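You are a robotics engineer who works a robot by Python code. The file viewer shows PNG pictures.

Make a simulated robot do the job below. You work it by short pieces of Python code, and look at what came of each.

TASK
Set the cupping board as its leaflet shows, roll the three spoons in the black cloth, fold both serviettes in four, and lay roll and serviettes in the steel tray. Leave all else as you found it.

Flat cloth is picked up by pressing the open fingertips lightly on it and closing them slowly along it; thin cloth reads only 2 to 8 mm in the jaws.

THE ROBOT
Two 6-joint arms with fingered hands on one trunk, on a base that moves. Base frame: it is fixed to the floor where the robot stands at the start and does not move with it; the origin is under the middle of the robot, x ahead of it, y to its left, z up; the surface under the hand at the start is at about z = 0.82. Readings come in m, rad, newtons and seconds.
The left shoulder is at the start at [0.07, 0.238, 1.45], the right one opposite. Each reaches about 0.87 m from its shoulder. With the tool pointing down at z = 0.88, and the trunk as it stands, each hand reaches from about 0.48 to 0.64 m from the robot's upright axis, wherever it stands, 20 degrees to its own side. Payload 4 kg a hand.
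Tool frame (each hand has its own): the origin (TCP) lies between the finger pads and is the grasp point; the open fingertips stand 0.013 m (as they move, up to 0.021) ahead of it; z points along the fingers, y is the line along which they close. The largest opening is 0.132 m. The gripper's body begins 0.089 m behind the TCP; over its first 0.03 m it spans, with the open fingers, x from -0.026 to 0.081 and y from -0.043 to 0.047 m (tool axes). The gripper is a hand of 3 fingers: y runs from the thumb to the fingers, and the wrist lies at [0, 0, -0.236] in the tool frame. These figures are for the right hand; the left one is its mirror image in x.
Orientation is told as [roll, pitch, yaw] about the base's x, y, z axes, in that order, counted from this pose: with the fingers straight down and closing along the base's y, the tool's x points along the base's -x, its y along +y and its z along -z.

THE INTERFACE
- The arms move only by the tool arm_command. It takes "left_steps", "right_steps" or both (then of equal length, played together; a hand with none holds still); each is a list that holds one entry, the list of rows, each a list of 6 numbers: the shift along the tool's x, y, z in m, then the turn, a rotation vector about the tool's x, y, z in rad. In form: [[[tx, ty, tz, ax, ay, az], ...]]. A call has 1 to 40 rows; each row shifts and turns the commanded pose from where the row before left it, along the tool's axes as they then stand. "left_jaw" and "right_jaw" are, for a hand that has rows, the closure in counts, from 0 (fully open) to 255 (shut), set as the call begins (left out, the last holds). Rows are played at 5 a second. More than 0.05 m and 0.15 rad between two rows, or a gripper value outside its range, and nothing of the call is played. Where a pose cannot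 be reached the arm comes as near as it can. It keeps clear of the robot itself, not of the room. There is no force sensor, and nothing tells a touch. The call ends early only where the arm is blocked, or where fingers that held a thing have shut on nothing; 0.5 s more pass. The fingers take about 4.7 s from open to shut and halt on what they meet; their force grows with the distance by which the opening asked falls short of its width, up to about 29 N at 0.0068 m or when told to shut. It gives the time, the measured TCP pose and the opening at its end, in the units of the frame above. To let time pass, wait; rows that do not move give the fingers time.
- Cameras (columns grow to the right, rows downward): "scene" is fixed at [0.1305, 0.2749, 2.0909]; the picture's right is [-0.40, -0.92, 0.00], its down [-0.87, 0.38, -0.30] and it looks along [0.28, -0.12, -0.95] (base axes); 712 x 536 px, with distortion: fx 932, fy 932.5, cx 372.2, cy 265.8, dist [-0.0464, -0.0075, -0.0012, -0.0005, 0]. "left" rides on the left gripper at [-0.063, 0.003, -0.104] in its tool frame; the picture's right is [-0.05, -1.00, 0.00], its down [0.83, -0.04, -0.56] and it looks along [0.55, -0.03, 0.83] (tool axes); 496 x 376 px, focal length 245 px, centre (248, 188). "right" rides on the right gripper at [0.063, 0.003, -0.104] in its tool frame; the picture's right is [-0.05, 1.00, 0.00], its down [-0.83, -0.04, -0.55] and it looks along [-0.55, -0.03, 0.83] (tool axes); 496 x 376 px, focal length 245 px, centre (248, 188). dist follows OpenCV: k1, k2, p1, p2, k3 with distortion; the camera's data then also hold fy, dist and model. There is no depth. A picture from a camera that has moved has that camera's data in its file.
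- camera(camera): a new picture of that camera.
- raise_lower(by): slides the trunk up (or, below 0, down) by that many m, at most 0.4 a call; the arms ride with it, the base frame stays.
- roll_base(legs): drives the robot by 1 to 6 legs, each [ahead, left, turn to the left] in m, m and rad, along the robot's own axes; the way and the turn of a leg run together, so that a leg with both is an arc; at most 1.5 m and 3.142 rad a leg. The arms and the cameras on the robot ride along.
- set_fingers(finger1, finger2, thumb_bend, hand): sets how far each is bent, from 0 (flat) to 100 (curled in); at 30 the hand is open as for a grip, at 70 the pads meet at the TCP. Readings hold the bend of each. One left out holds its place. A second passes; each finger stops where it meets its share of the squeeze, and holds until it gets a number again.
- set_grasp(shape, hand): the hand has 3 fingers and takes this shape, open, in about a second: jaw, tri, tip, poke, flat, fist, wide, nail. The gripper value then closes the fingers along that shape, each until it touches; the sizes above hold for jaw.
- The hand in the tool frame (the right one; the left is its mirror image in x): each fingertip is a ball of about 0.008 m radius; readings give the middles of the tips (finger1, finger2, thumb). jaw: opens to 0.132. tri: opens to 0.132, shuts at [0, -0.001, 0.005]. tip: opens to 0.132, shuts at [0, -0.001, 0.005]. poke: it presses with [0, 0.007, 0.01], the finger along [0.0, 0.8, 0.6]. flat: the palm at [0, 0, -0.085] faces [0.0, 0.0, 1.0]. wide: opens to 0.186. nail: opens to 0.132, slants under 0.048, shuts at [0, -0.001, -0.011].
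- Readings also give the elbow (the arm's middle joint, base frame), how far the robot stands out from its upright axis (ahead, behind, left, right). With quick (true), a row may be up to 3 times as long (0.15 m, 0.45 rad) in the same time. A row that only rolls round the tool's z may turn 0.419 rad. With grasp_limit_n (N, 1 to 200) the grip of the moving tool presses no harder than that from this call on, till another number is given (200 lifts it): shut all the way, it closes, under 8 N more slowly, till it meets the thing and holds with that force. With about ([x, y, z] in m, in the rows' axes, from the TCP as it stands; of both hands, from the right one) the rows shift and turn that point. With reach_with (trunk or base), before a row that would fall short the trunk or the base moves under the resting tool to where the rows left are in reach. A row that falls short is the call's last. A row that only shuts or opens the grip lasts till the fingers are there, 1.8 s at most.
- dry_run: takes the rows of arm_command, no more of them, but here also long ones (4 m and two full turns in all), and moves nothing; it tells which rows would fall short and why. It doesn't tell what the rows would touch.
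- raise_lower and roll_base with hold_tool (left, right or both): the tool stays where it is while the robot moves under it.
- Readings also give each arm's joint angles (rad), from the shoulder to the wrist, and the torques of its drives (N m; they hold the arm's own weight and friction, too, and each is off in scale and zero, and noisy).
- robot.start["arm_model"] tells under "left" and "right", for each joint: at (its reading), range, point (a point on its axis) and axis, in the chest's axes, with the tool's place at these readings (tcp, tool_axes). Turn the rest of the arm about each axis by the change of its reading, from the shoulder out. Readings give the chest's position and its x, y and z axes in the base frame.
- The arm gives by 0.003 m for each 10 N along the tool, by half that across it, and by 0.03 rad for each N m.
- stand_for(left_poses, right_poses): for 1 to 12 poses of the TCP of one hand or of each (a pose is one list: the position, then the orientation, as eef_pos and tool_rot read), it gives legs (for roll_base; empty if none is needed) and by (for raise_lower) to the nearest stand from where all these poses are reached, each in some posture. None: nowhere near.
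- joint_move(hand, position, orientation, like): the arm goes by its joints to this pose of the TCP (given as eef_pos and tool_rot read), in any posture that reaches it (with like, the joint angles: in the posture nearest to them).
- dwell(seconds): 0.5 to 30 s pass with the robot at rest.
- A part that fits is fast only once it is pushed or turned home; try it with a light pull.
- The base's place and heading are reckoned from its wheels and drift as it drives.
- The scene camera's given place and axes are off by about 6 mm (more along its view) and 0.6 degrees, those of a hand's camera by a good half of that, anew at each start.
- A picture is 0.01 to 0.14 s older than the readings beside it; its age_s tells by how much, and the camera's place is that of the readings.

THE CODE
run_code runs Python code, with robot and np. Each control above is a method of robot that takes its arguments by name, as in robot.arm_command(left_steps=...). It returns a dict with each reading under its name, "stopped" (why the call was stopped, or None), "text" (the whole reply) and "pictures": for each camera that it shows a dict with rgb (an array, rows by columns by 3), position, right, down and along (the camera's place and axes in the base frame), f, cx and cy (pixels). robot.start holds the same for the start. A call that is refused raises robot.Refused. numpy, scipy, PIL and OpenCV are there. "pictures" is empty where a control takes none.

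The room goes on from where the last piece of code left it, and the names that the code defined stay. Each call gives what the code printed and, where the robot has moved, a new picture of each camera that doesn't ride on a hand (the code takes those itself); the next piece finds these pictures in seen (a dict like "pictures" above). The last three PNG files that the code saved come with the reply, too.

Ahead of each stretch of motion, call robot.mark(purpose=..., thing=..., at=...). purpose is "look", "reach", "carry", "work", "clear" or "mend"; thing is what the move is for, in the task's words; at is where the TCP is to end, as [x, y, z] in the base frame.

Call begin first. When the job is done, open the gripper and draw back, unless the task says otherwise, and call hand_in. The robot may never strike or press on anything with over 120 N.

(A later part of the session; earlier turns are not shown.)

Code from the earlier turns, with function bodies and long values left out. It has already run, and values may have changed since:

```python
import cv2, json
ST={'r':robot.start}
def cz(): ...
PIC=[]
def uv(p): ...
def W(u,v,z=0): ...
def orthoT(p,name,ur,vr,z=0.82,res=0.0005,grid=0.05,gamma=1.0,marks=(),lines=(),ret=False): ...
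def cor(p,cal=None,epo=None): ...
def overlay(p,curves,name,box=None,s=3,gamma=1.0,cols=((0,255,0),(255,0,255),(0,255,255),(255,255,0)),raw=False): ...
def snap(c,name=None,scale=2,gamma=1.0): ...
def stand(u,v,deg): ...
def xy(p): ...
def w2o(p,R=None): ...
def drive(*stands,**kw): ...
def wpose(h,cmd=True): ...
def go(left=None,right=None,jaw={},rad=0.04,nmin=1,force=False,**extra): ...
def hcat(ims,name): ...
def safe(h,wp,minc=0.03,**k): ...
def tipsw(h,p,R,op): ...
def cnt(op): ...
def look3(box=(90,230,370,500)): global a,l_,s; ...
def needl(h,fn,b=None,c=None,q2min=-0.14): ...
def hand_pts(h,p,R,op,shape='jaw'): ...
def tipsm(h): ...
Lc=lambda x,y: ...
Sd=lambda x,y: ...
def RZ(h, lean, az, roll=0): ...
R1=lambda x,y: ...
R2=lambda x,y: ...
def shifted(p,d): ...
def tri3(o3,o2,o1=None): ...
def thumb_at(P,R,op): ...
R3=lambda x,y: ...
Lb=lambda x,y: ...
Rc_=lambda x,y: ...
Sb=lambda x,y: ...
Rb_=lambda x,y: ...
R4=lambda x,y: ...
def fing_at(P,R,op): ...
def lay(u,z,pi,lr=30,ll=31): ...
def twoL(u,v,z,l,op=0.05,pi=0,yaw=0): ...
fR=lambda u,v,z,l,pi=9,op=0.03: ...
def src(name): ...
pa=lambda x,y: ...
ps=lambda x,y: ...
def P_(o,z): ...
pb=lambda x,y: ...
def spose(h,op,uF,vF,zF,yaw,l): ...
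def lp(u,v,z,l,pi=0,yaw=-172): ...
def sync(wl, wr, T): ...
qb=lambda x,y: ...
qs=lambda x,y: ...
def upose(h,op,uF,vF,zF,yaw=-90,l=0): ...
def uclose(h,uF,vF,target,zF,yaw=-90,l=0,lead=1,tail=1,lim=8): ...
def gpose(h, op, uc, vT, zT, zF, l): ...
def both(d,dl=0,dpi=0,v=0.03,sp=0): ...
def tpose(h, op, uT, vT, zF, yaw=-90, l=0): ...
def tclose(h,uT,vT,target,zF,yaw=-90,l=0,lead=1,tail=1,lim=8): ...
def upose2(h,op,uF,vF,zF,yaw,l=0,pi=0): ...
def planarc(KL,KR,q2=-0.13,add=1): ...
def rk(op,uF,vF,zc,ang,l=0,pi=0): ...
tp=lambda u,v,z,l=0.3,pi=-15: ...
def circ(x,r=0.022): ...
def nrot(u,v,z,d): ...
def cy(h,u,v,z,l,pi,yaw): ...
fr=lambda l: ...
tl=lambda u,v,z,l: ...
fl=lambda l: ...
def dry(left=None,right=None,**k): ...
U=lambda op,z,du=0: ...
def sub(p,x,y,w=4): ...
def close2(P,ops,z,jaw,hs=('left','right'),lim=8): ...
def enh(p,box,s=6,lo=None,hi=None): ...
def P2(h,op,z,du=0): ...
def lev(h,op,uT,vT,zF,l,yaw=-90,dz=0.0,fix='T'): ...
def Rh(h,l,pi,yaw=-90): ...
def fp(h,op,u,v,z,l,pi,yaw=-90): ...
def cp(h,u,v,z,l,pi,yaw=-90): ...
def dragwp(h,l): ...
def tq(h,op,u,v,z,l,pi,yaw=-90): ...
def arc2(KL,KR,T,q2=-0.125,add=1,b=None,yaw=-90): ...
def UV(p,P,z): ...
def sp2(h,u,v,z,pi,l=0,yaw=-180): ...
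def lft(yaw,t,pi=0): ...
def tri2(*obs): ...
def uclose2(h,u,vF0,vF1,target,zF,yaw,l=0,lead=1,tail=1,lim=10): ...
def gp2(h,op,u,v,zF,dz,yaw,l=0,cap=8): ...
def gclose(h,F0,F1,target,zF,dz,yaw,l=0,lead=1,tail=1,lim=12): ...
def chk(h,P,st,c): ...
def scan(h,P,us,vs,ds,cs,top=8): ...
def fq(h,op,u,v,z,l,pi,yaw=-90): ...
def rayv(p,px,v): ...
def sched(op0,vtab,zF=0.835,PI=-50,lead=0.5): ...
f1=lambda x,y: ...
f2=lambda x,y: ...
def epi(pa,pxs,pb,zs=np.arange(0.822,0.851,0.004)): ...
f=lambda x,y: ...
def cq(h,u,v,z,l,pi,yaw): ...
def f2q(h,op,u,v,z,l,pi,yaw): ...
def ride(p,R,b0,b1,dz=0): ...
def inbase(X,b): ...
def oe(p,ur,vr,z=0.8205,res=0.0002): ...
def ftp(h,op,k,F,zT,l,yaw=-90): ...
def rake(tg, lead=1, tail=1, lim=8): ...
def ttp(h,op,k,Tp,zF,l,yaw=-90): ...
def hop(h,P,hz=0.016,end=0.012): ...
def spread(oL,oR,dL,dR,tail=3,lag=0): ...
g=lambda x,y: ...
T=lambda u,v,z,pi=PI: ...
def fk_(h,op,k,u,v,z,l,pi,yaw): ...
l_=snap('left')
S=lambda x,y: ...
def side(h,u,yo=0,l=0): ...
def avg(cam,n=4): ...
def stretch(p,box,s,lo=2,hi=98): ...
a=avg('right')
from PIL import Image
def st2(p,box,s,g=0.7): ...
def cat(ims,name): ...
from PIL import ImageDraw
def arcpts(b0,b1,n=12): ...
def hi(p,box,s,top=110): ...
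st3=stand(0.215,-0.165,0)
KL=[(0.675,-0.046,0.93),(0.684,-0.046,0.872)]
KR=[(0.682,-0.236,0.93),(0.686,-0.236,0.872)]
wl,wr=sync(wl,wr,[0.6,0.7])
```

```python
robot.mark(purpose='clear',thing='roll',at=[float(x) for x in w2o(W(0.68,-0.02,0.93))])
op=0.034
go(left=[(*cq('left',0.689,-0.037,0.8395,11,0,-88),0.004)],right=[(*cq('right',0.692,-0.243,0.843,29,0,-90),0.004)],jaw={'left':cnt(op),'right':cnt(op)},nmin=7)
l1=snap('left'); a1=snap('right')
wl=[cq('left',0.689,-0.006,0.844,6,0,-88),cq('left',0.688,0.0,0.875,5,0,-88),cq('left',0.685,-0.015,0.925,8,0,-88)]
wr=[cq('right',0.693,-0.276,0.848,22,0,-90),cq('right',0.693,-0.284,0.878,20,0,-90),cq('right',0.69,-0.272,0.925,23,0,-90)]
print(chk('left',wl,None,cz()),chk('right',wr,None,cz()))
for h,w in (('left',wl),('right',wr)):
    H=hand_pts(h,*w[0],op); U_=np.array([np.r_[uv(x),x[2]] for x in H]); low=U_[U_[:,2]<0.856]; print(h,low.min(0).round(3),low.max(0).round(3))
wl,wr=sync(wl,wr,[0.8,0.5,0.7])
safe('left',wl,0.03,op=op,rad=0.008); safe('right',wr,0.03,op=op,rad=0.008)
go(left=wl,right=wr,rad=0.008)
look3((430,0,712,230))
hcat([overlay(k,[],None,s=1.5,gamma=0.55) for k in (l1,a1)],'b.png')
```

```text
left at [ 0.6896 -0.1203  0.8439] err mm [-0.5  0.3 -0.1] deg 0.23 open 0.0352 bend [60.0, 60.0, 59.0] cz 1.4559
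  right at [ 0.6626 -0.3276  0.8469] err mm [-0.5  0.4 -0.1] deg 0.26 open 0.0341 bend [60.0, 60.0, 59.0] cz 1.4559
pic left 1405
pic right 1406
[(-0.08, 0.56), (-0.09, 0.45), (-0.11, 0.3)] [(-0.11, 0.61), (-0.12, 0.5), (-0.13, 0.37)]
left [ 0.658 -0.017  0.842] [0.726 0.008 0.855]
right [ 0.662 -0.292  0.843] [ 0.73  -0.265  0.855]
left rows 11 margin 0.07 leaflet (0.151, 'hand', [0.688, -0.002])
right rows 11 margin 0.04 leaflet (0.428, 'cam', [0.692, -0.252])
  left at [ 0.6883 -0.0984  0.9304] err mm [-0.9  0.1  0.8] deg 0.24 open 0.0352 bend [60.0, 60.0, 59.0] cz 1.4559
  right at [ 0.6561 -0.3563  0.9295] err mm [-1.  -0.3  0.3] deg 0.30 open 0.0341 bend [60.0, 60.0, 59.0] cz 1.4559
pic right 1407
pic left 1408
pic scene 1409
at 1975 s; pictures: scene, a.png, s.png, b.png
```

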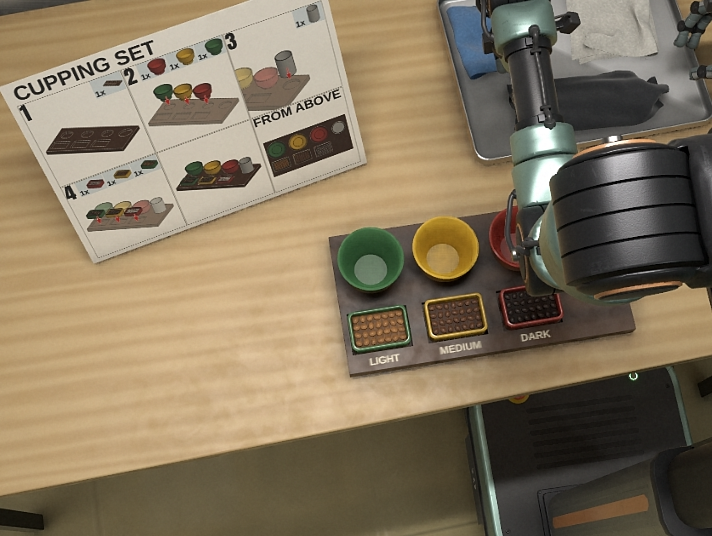

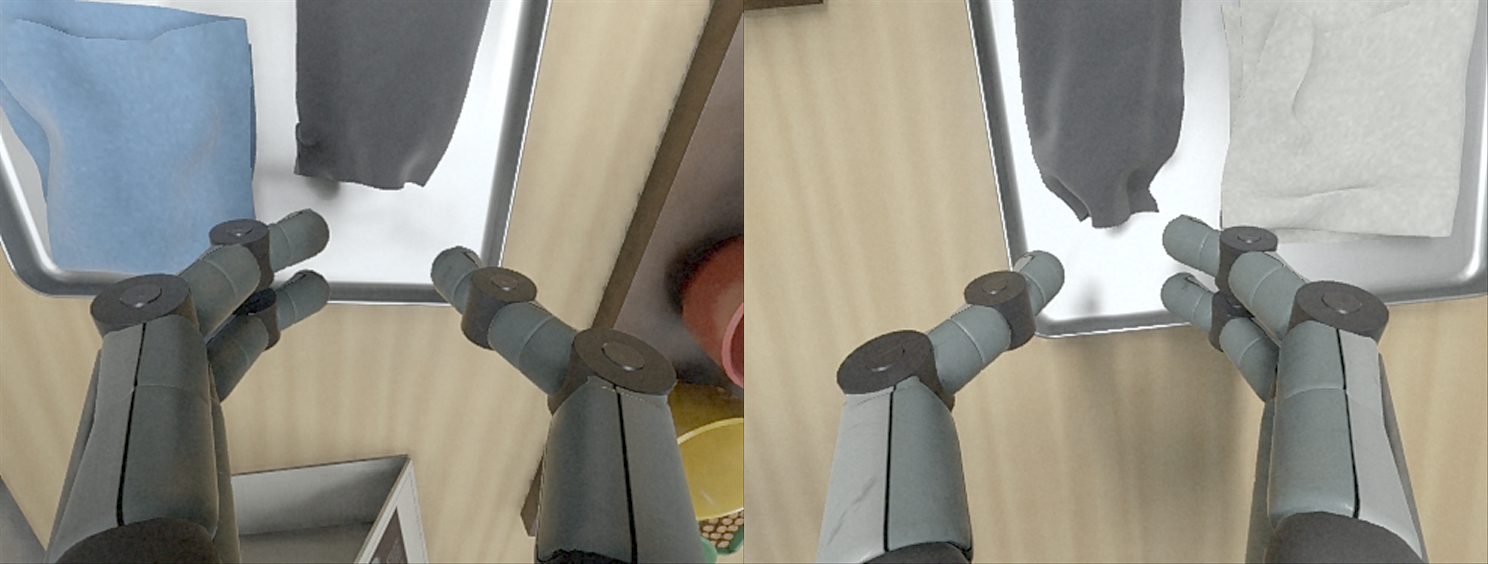

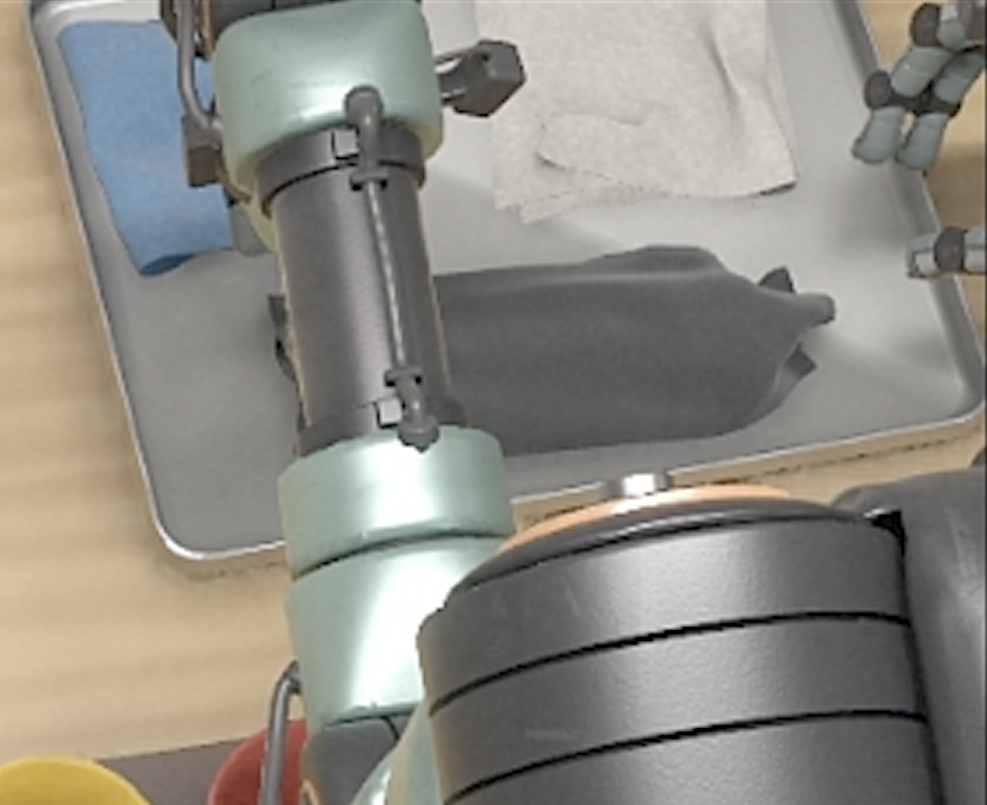

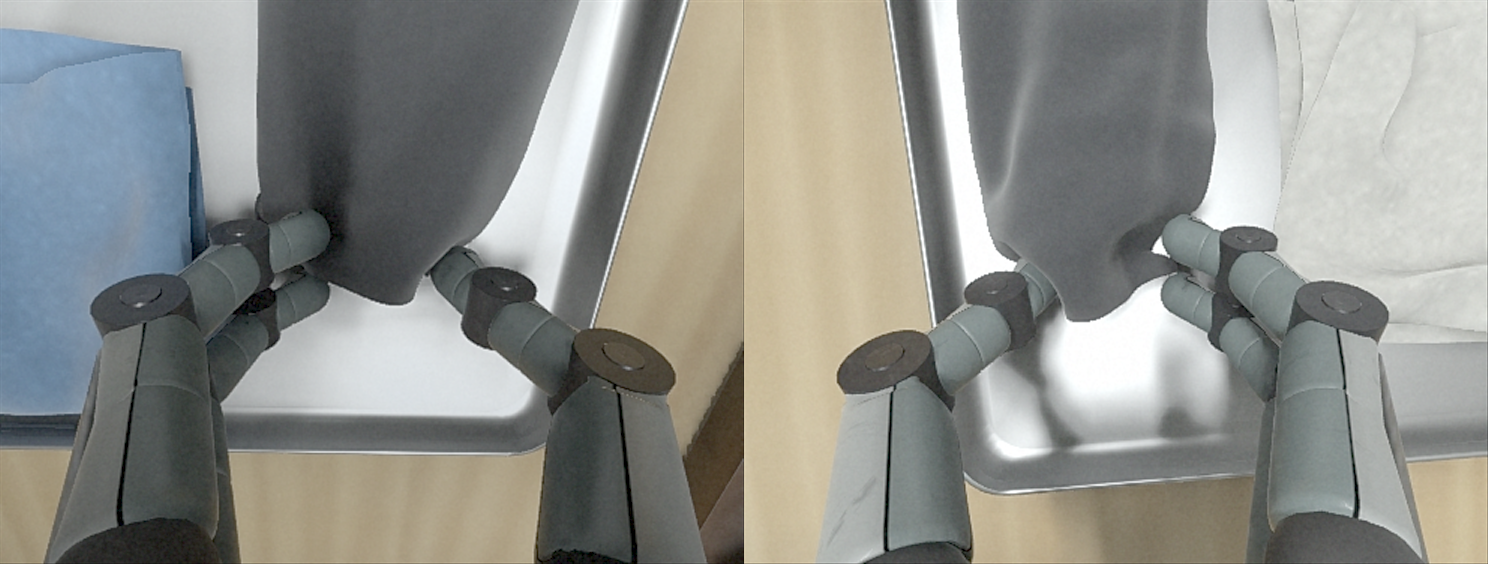

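```python
ml=avg('left',4); ma=avg('right',4); ms3=avg('scene',6)
kw=dict(z=0.83,res=0.00028,grid=0.02,gamma=0.45)
hcat([orthoT(cor(ml),None,(0.60,0.78),(-0.16,0.03),**kw),orthoT(cor(ma),None,(0.60,0.78),(-0.30,-0.11),**kw)],'a.png')
hi(ms3,(500,55,680,145),8,100).save('s.png')
cat([hi(ml,(180,0,340,140),4.7,90),hi(ma,(160,0,320,160),4.7,90)],'b.png')
```

```text
pic left 1410
pic left 1411
pic left 1412
pic left 1413
pic right 1414
pic right 1415
pic right 1416
pic right 1417
pic scene 1418
pic scene 1419
pic scene 1420
pic scene 1421
pic scene 1422
pic scene 1423
at 1975 s; pictures: a.png, s.png, b.png
```

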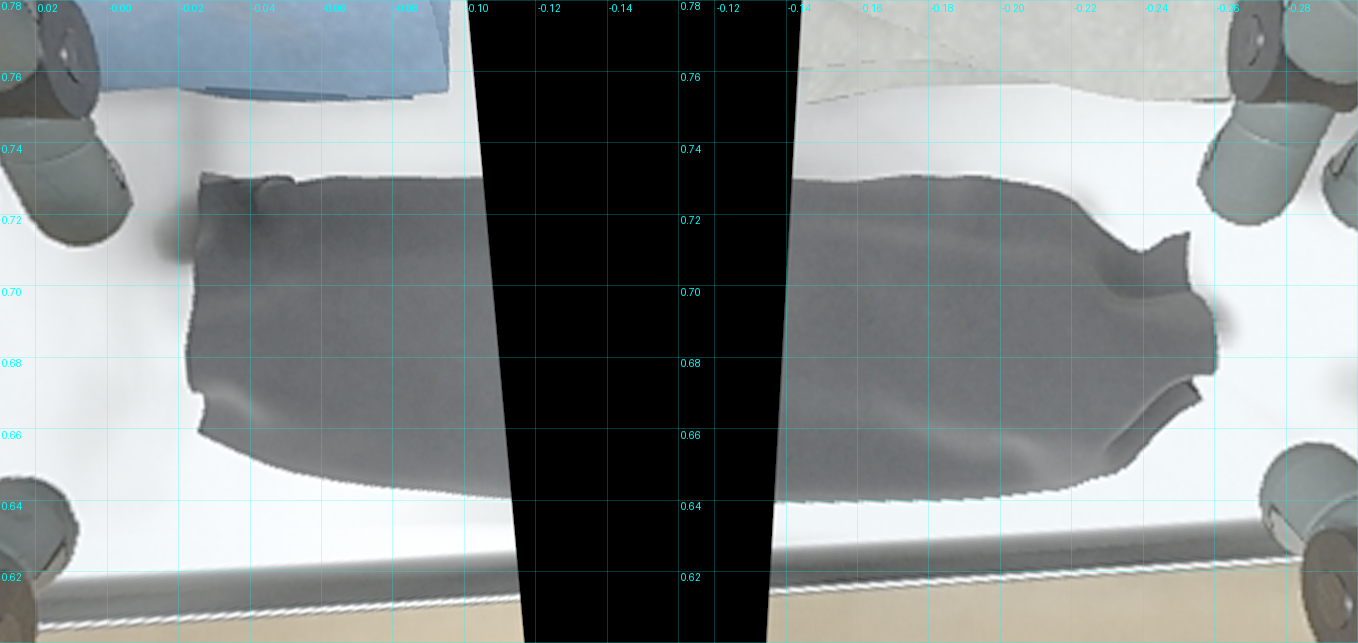

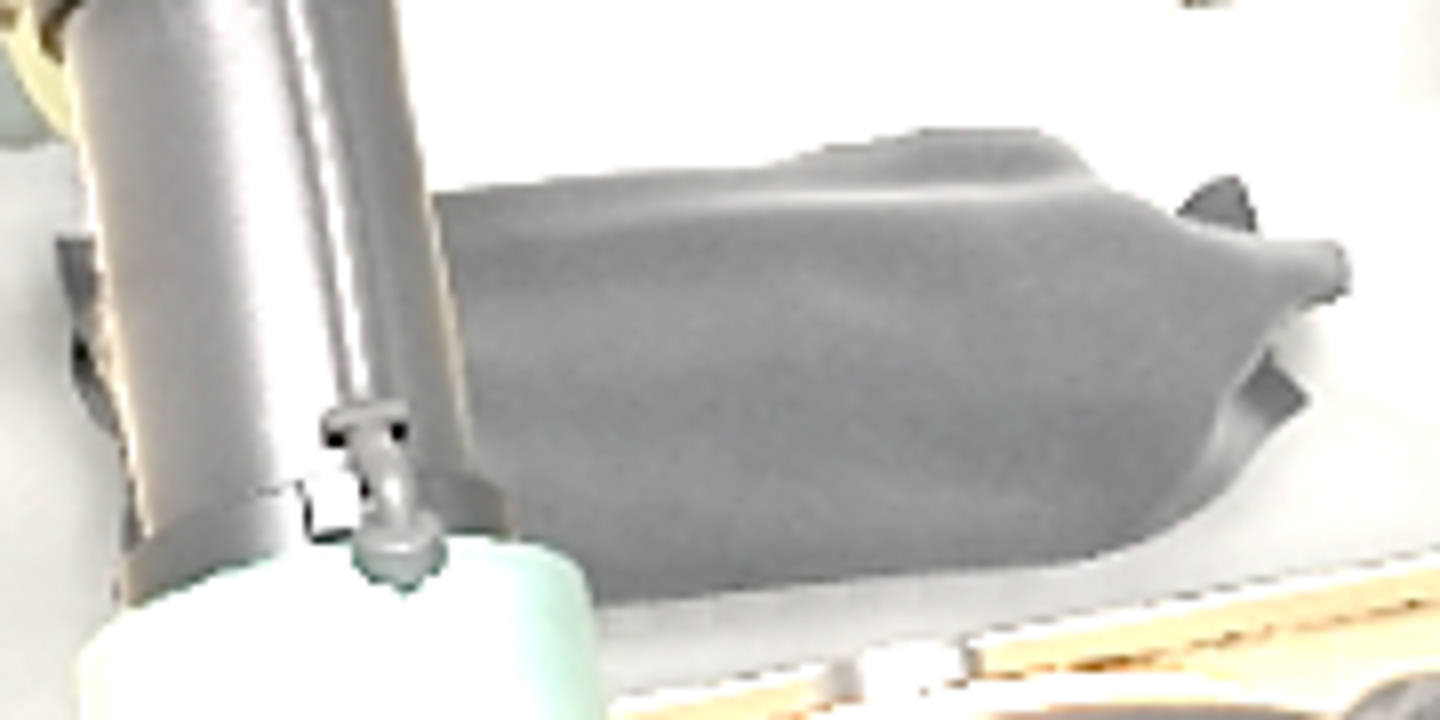

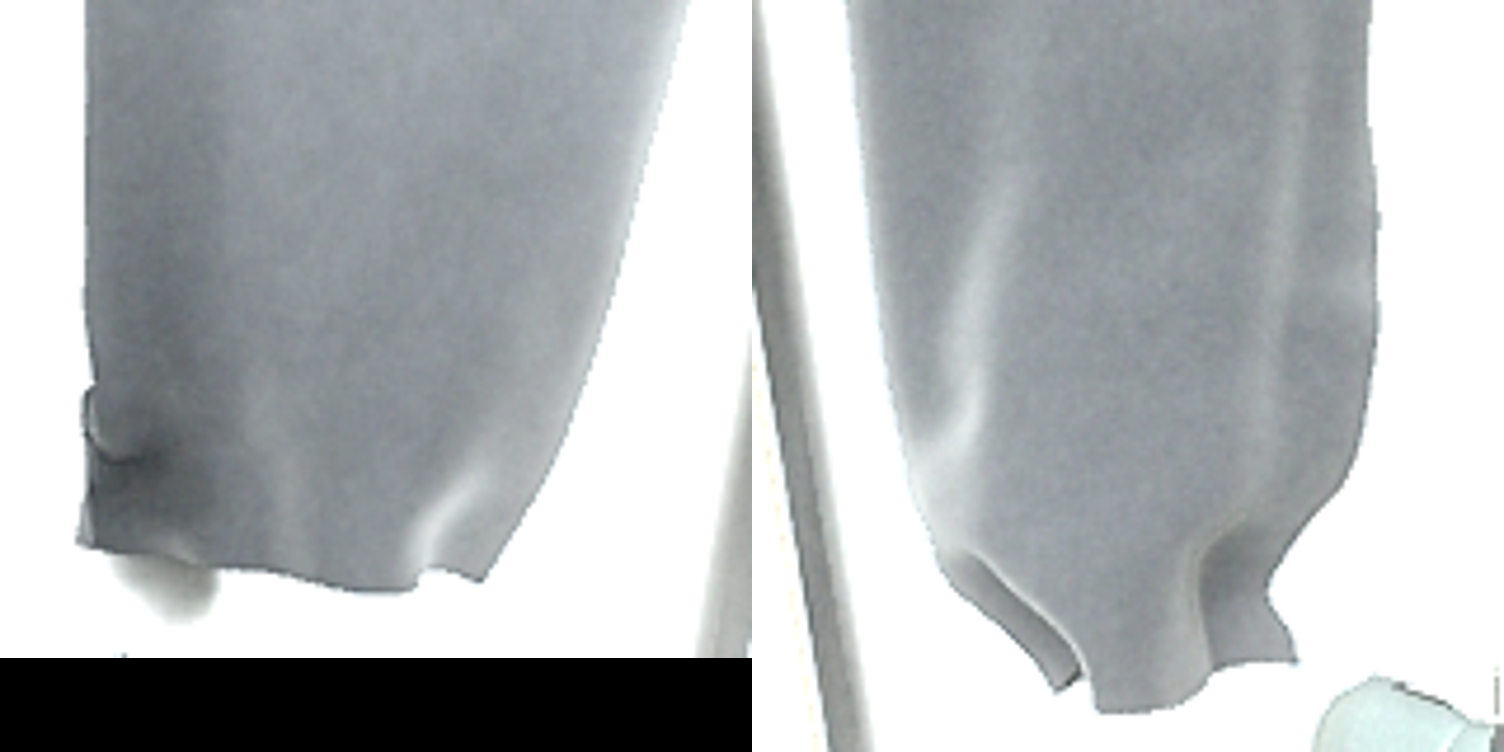

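```python
st4=stand(0.215,-0.212,-0.5)
op=0.07
def needf(b=None): return needl('left',lambda l:fk_('left',op,1,0.75,-0.112,0.832,l,17,-88),b=b,q2min=-0.14)
print(needf(np.array(st4)),needl('left',lambda l:gp2('left',0.04,0.715,-0.04,0.832,0.0008,-88,l),b=np.array(st4),q2min=-0.15))
robot.mark(purpose='reach',thing='roll (its loose tail)',at=[float(x) for x in w2o(W(0.69,-0.11,0.85))])
drive(st4)
lf=needl('left',lambda l:fk_('left',op,1,0.725,-0.112,0.87,l,17,-88),q2min=-0.14); print(lf)
P=fk_('left',op,1,0.725,-0.112,0.872,lf,17,-88); print(np.round([np.r_[uv(t),t[2]] for t in tipsw('left',*P,op)],3))
safe('left',[(*P,0.07)],0.03,op=op); go(left=[(*P,0.07)],jaw={'left':cnt(op)},nmin=7)
look3((430,0,712,230))
orthoT(cor(l_),'b.png',(0.60,0.78),(-0.22,0.0),z=0.826,res=0.0002,grid=0.01,gamma=0.45)
```

```text
14.5 0.0
legs [[ 0.004 -0.032 -0.009]] stopped None now [ 0.2154 -0.2091] deg -0.5 ep 61 t 1976.0
18.5
[[ 0.728 -0.135  0.879]
 [ 0.725 -0.112  0.872]
 [ 0.644 -0.126  0.902]]
left rows 7 margin 0.04 leaflet (0.208, 'hand', [0.689, -0.059])
  left at [ 0.6748 -0.2045  0.8929] err mm [-0.6  1.9  0.2] deg 0.34 open 0.0686 bend [49.0, 49.0, 49.0] cz 1.4559
pic right 1424
pic left 1425
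pic scene 1426
at 1978 s; pictures: scene, a.png, s.png, b.png
```

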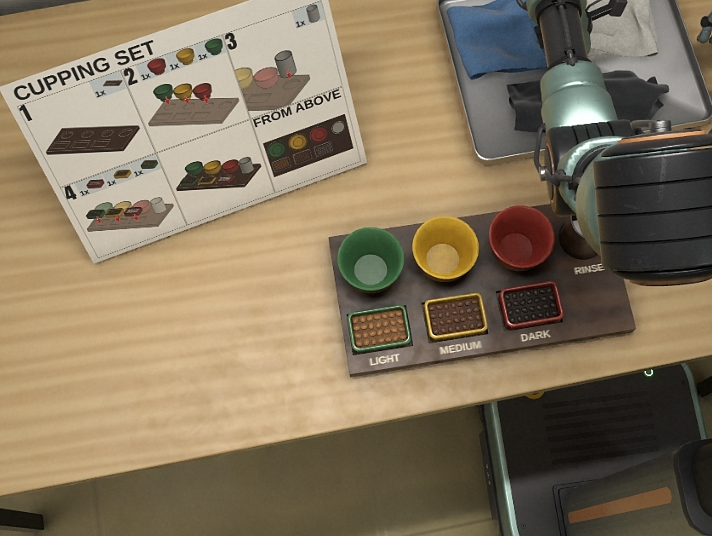

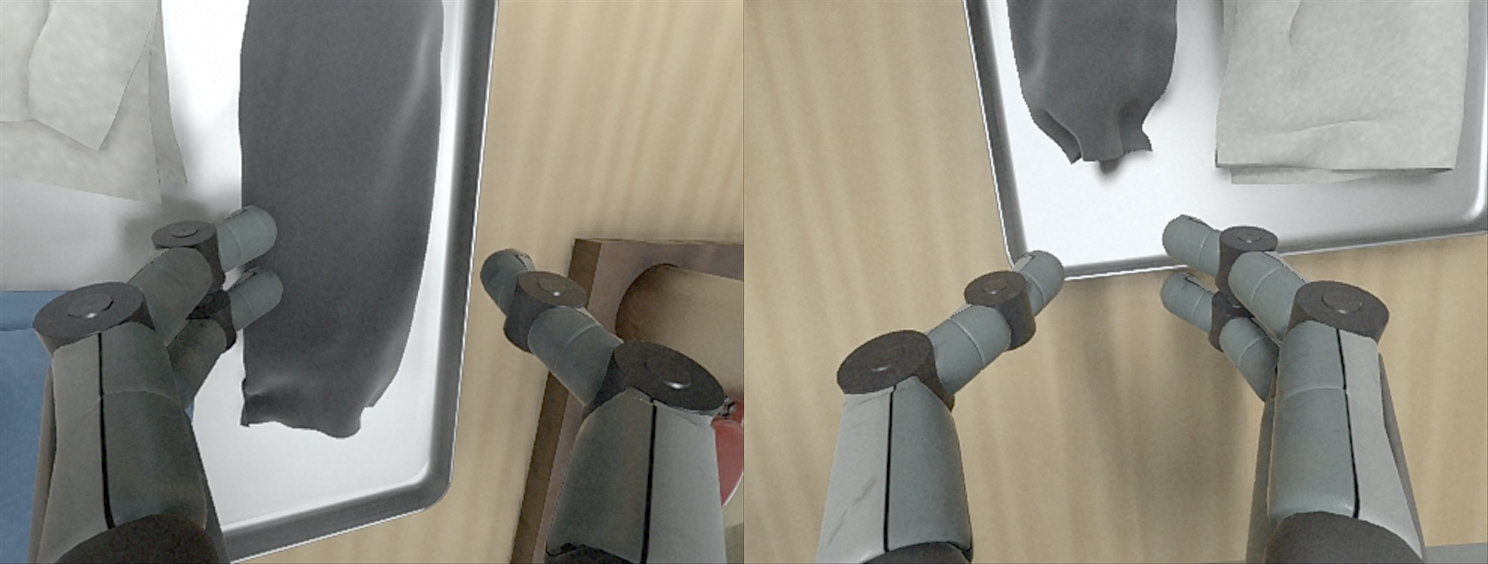

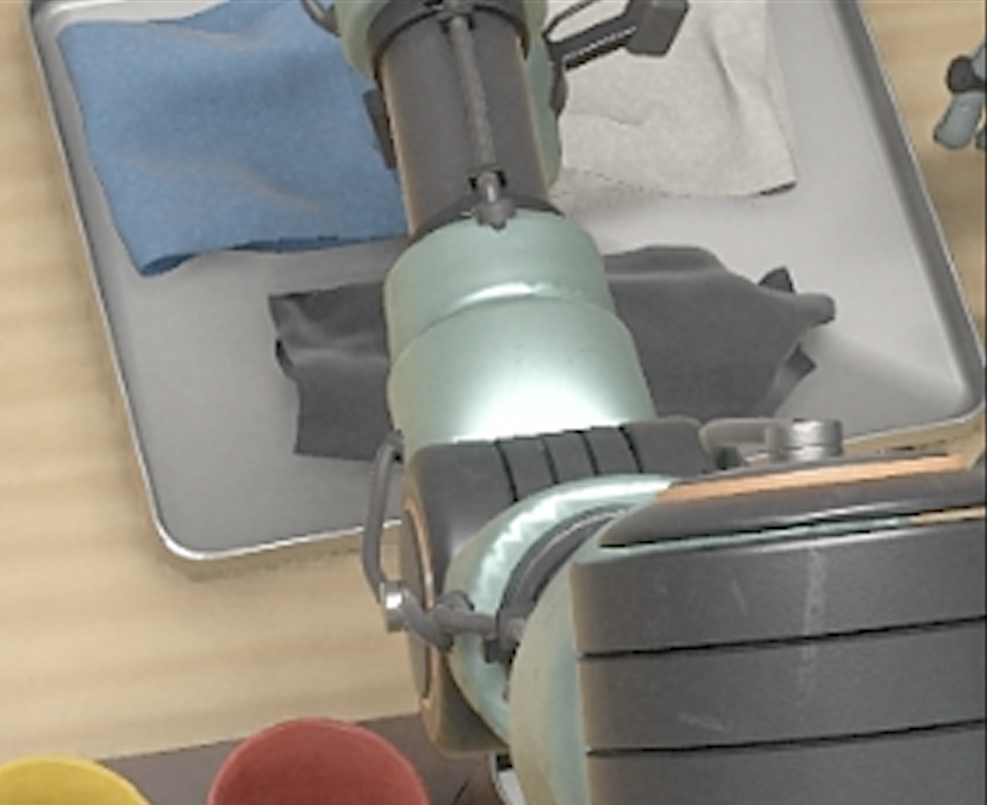

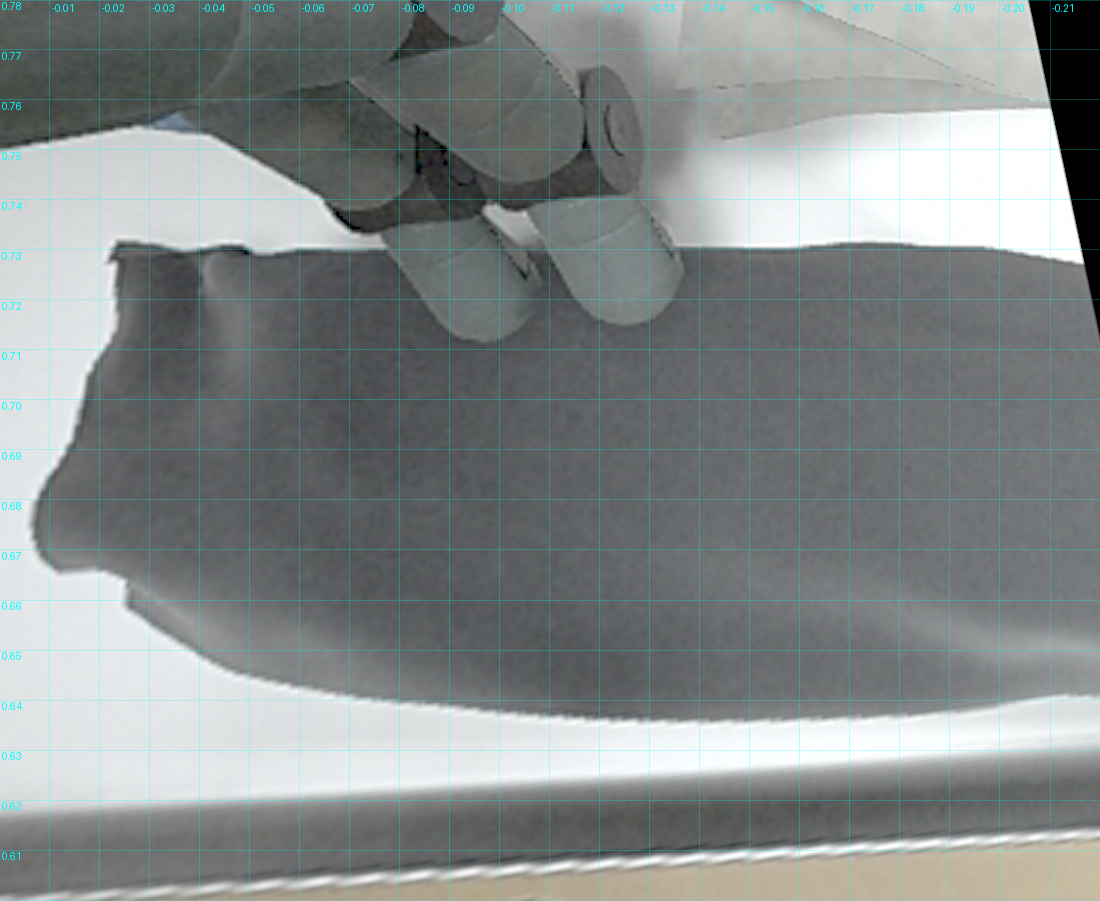

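```python
lf=16
Fk=lambda u,z,l=lf:fk_('left',op,1,u,-0.112,z,l,17,-88)
robot.mark(purpose='work',thing='roll (draw the slack into its tail)',at=[float(x) for x in w2o(Fk(0.748,0.8308)[0])])
wl=[(*Fk(0.726,0.845,17),0.05),(*Fk(0.726,0.8306),0.02)]
print(chk('left',[w[:2] for w in wl],None,cz()))
safe('left',wl,0.03,op=op,rad=0.003); go(left=wl,rad=0.003)
l1=snap('left'); print(tipsm('left'))
go(left=[(*Fk(0.746,0.8306),0.025)])
l2=snap('left'); print(tipsm('left')); a=snap('right'); s=snap('scene')
kw=dict(z=0.828,res=0.00028,grid=0.01,gamma=0.45)
hcat([orthoT(cor(k),None,(0.60,0.78),(-0.21,0.0),**kw) for k in (l1,l2)],'b.png')
hcat([overlay(k,[],None,s=1.5,gamma=0.5) for k in (l1,l2)],'a.png')
overlay(s,[],'s.png',box=(480,40,712,170),s=5,gamma=0.55)
```

```text
[(-0.14, 0.42), (-0.14, 0.48)]
left rows 7 margin 0.03 leaflet (0.215, 'wrist', [0.687, -0.123])
  left at [ 0.6774 -0.2054  0.8531] err mm [1.2 1.5 2.2] deg 0.51 open 0.0678 bend [49.0, 50.0, 49.0] cz 1.456
pic left 1427
[(0.7299, -0.1343, 0.8394), (0.7245, -0.1105, 0.8352), (0.6453, -0.1239, 0.8622)]
  left at [ 0.6967 -0.2092  0.8541] err mm [0.7 0.6 3.2] deg 0.59 open 0.0682 bend [49.0, 50.0, 49.0] cz 1.456
pic left 1428
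[(0.7495, -0.1353, 0.8405), (0.7449, -0.1114, 0.8341), (0.6649, -0.1249, 0.8631)]
pic right 1429
pic scene 1430
at 1982 s; pictures: scene, b.png, a.png, s.png
```

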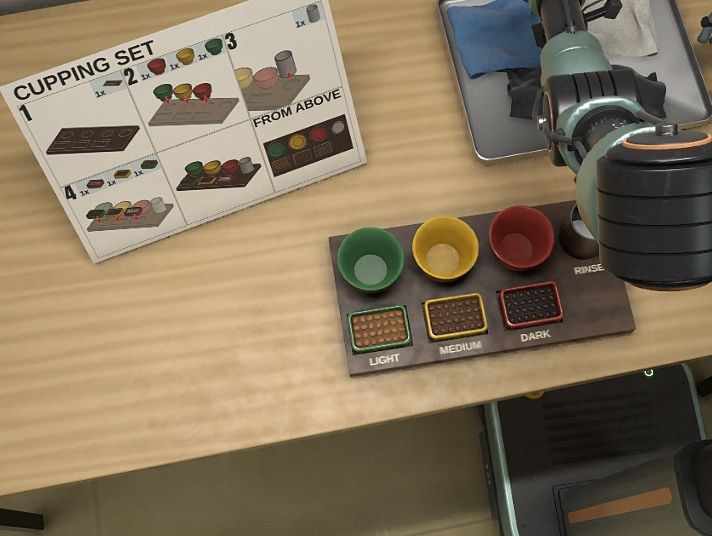

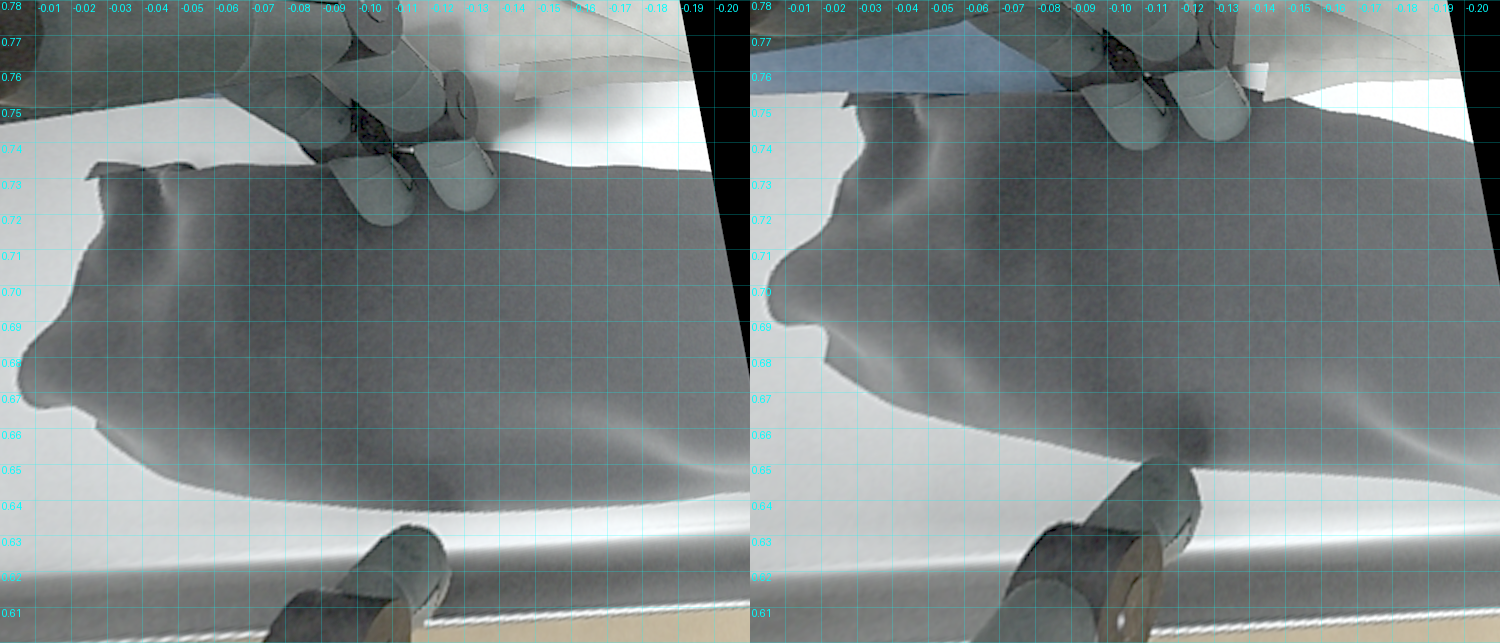

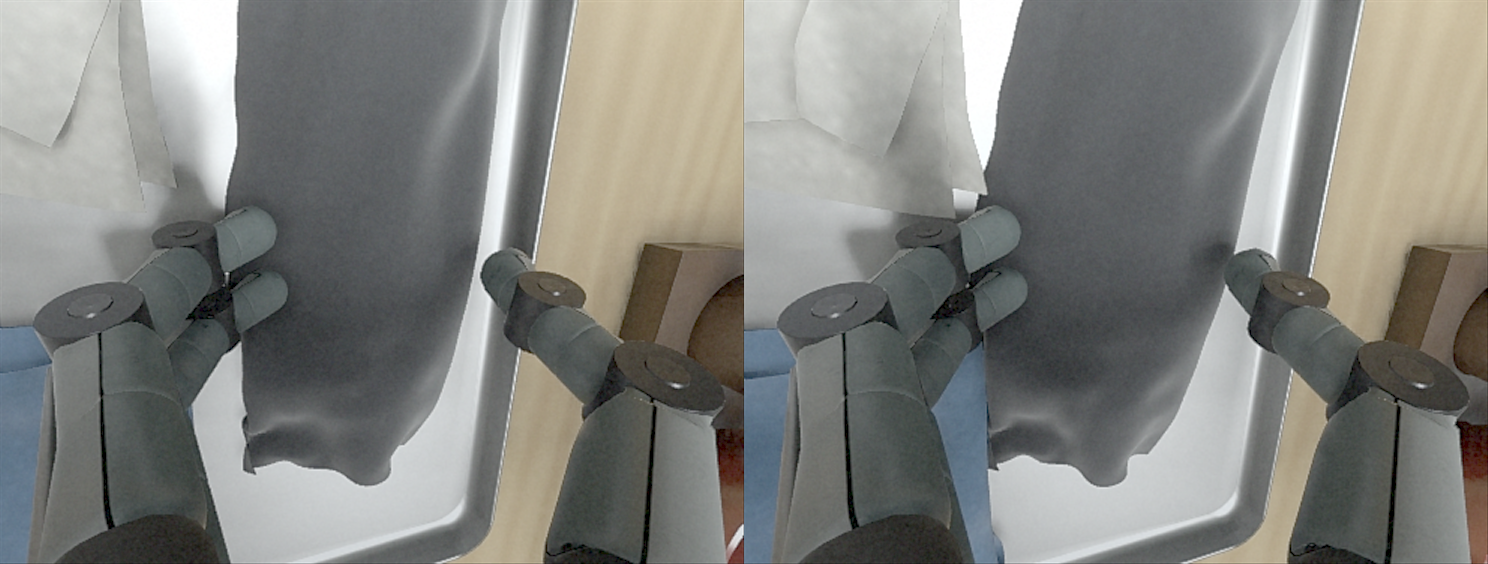

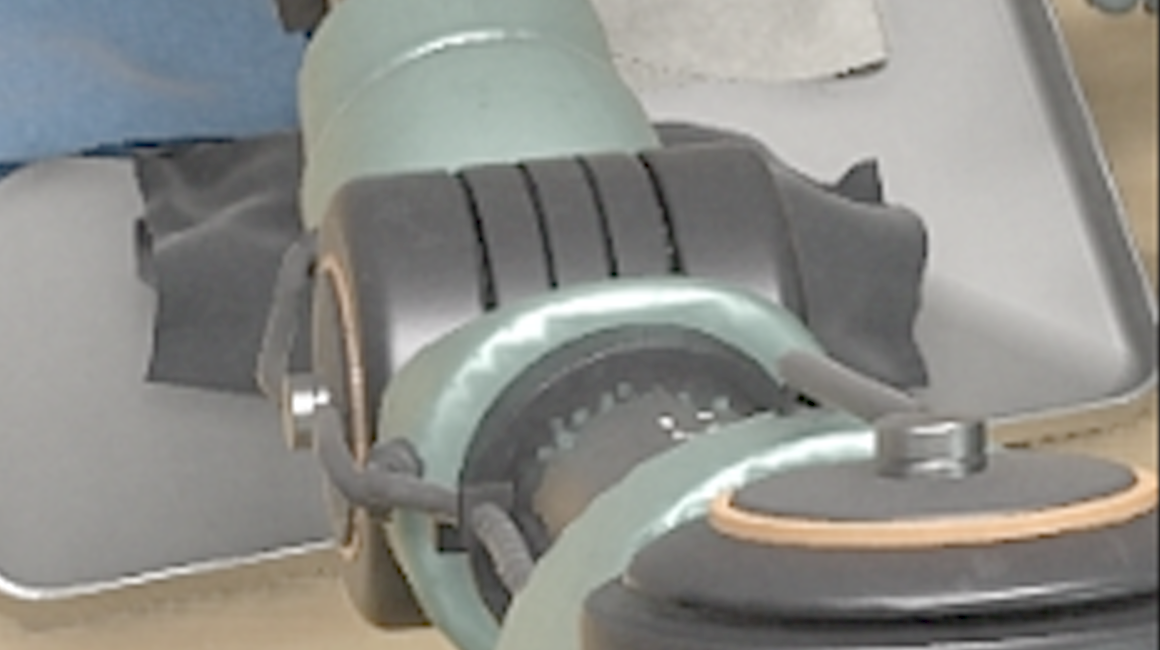

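```python
def shade(p,ur,vr,z=0.828,res=0.00025,lo=3,hi_=97,blur=1.2,grid=0.02):
    im=np.array(orthoT(cor(p),None,ur,vr,z=z,res=res,grid=1.0,gamma=1.0)).astype(float)[...,:3]
    g=cv2.GaussianBlur(im.mean(2),(0,0),blur); m=(g>3)&(g<75)
    a_,b_=np.percentile(g[m],[lo,hi_]); o=(np.clip((g-a_)/(b_-a_),0,1)*235).astype(np.uint8); o=np.dstack([o]*3); o[g>=90]=(255,240,200)
    I=Image.fromarray(o); d=ImageDraw.Draw(I)
    for u in np.arange(np.ceil(ur[0]/grid)*grid,ur[1],grid): y=(ur[1]-u)/res; d.line([(0,y),(14,y)],fill=(255,0,0)); d.text((16,y-5),'%.2f'%u,fill=(255,0,0))
    for v in np.arange(np.ceil(vr[0]/grid)*grid,vr[1],grid): x=(vr[1]-v)/res; d.line([(x,0),(x,14)],fill=(255,0,0)); d.text((x+2,14),'%.2f'%v,fill=(255,0,0))
    return I
ml2=avg('left',8); ma2=avg('right',8)
cat([shade(ml2,(0.61,0.78),(-0.21,0.0)),shade(ma2,(0.61,0.78),(-0.29,-0.14))],'a.png')
cat([shade(ml,(0.61,0.78),(-0.13,0.0)),shade(ma,(0.61,0.78),(-0.29,-0.13))],'b.png')
shade(PIC[1425],(0.61,0.78),(-0.24,0.0),blur=2.5).save('s.png')
```

```text
pic left 1431
pic left 1432
pic left 1433
pic left 1434
pic left 1435
pic left 1436
pic left 1437
pic left 1438
pic right 1439
pic right 1440
pic right 1441
pic right 1442
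pic right 1443
pic right 1444
pic right 1445
pic right 1446
at 1982 s; pictures: a.png, b.png, s.png
```

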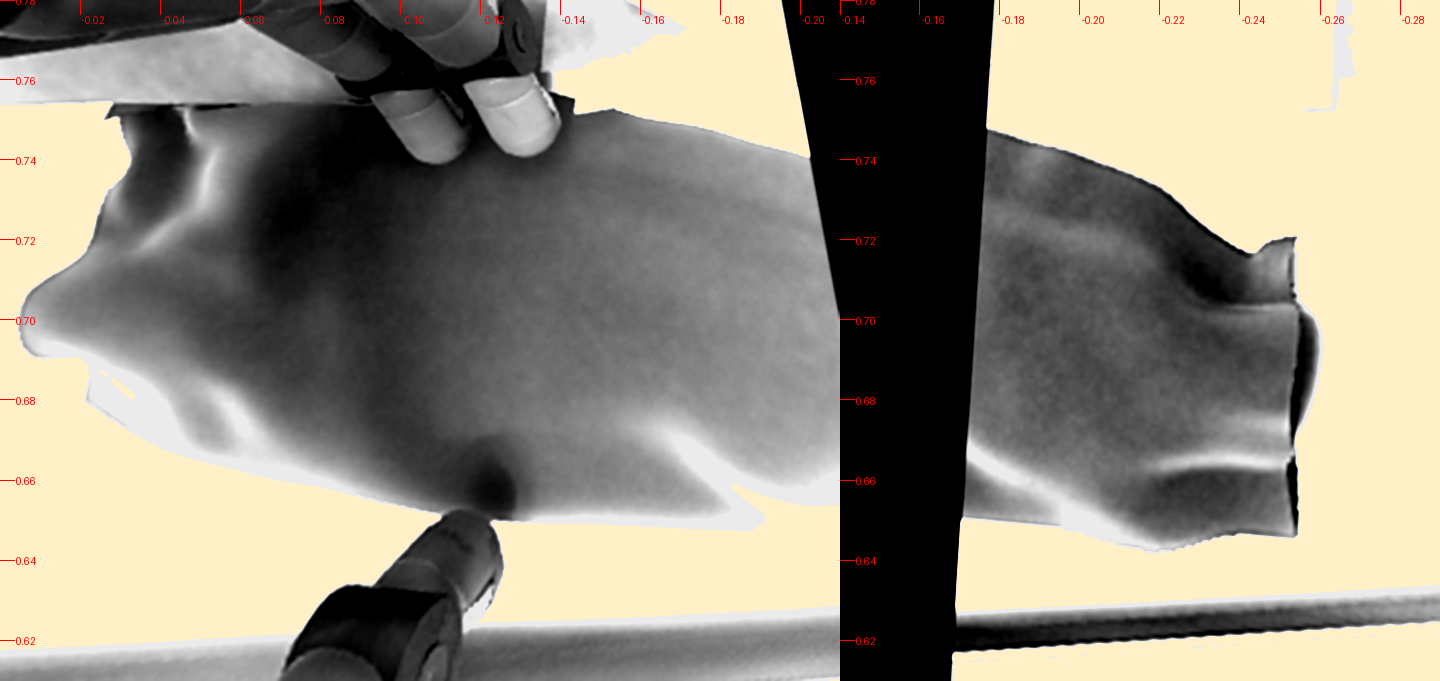

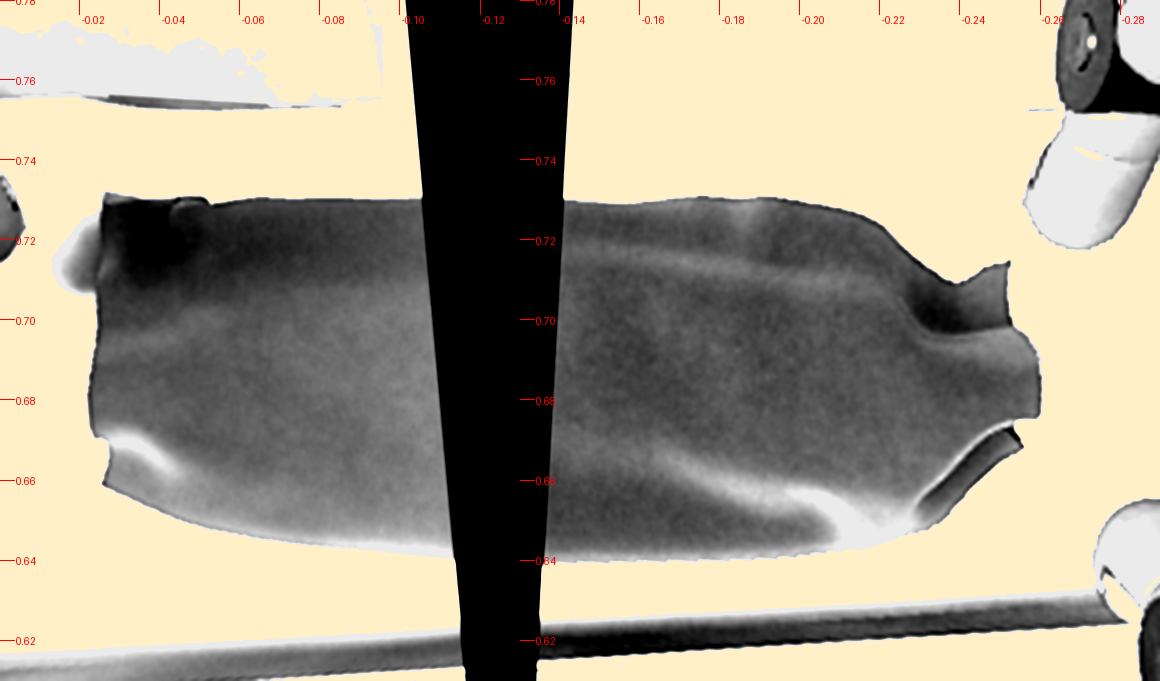

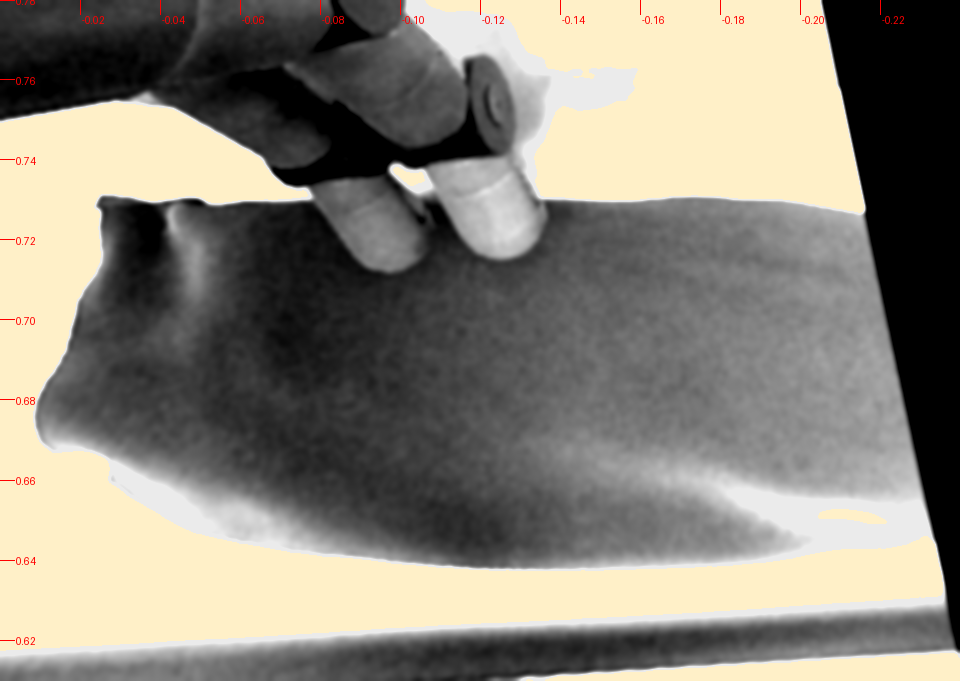

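```python
robot.mark(purpose='work',thing='roll (slide it to the near wall)',at=[float(x) for x in w2o(Fk(0.714,0.8315)[0])])
go(left=[(*Fk(0.714,0.8315,16.5),0.03)])
l1=snap('left'); print(tipsm('left'))
op=0.09
def Fk2(u,v,z,l=None,pi=14,o=None):
    o=op if o is None else o
    if l is None: l=needl('left',lambda l:fk_('left',o,1,u,v,z,l,pi,-88),q2min=-0.14)
    return fk_('left',o,1,u,v,z,l,pi,-88)
go(left=[(*Fk2(0.716,-0.112,0.85,o=0.07,pi=17),0.04)])
P=Fk2(0.73,-0.175,0.875); print(needl('left',lambda l:fk_('left',op,1,0.73,-0.175,0.875,l,14,-88),q2min=-0.14),np.round([np.r_[uv(t),t[2]] for t in tipsw('left',*P,op)],3))
pr,Rr=wpose('right'); print(uv(pr),pr[2])
safe('left',[(*P,0.07)],0.03,op=op); go(left=[(*P,0.07)],jaw={'left':cnt(op)},nmin=5)
ml2=avg('left',6); ma2=avg('right',6); s=snap('scene')
cat([shade(ml2,(0.61,0.78),(-0.26,0.0)),shade(ma2,(0.61,0.78),(-0.28,-0.165))],'b.png')
hcat([overlay(k,[],None,s=1.5,gamma=0.5) for k in (l1,ml2)],'a.png')
```

```text
left at [ 0.6666 -0.2041  0.854 ] err mm [2.2 1.  2.1] deg 0.77 open 0.0684 bend [49.0, 50.0, 49.0] cz 1.4559
pic left 1447
[(0.7192, -0.1344, 0.8407), (0.7144, -0.1107, 0.8341), (0.6344, -0.1243, 0.8628)]
  left at [ 0.6665 -0.2027  0.8708] err mm [0.  2.5 0.1] deg 0.17 open 0.0695 bend [49.0, 49.0, 49.0] cz 1.4559
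35.5 [[ 0.734 -0.194  0.889]
 [ 0.73  -0.175  0.875]
 [ 0.628 -0.188  0.908]]
[ 0.6918 -0.3091] 0.9296
left rows 6 margin 0.04 leaflet (0.212, 'wrist', [0.679, -0.142])
  left at [ 0.6622 -0.2634  0.8995] err mm [0.6 2.1 1. ] deg 0.34 open 0.0887 bend [43.0, 43.0, 44.0] cz 1.4559
pic left 1448
pic left 1449
pic left 1450
pic left 1451
pic left 1452
pic left 1453
pic right 1454
pic right 1455
pic right 1456
pic right 1457
pic right 1458
pic right 1459
pic scene 1460
at 1986 s; pictures: scene, b.png, a.png
```

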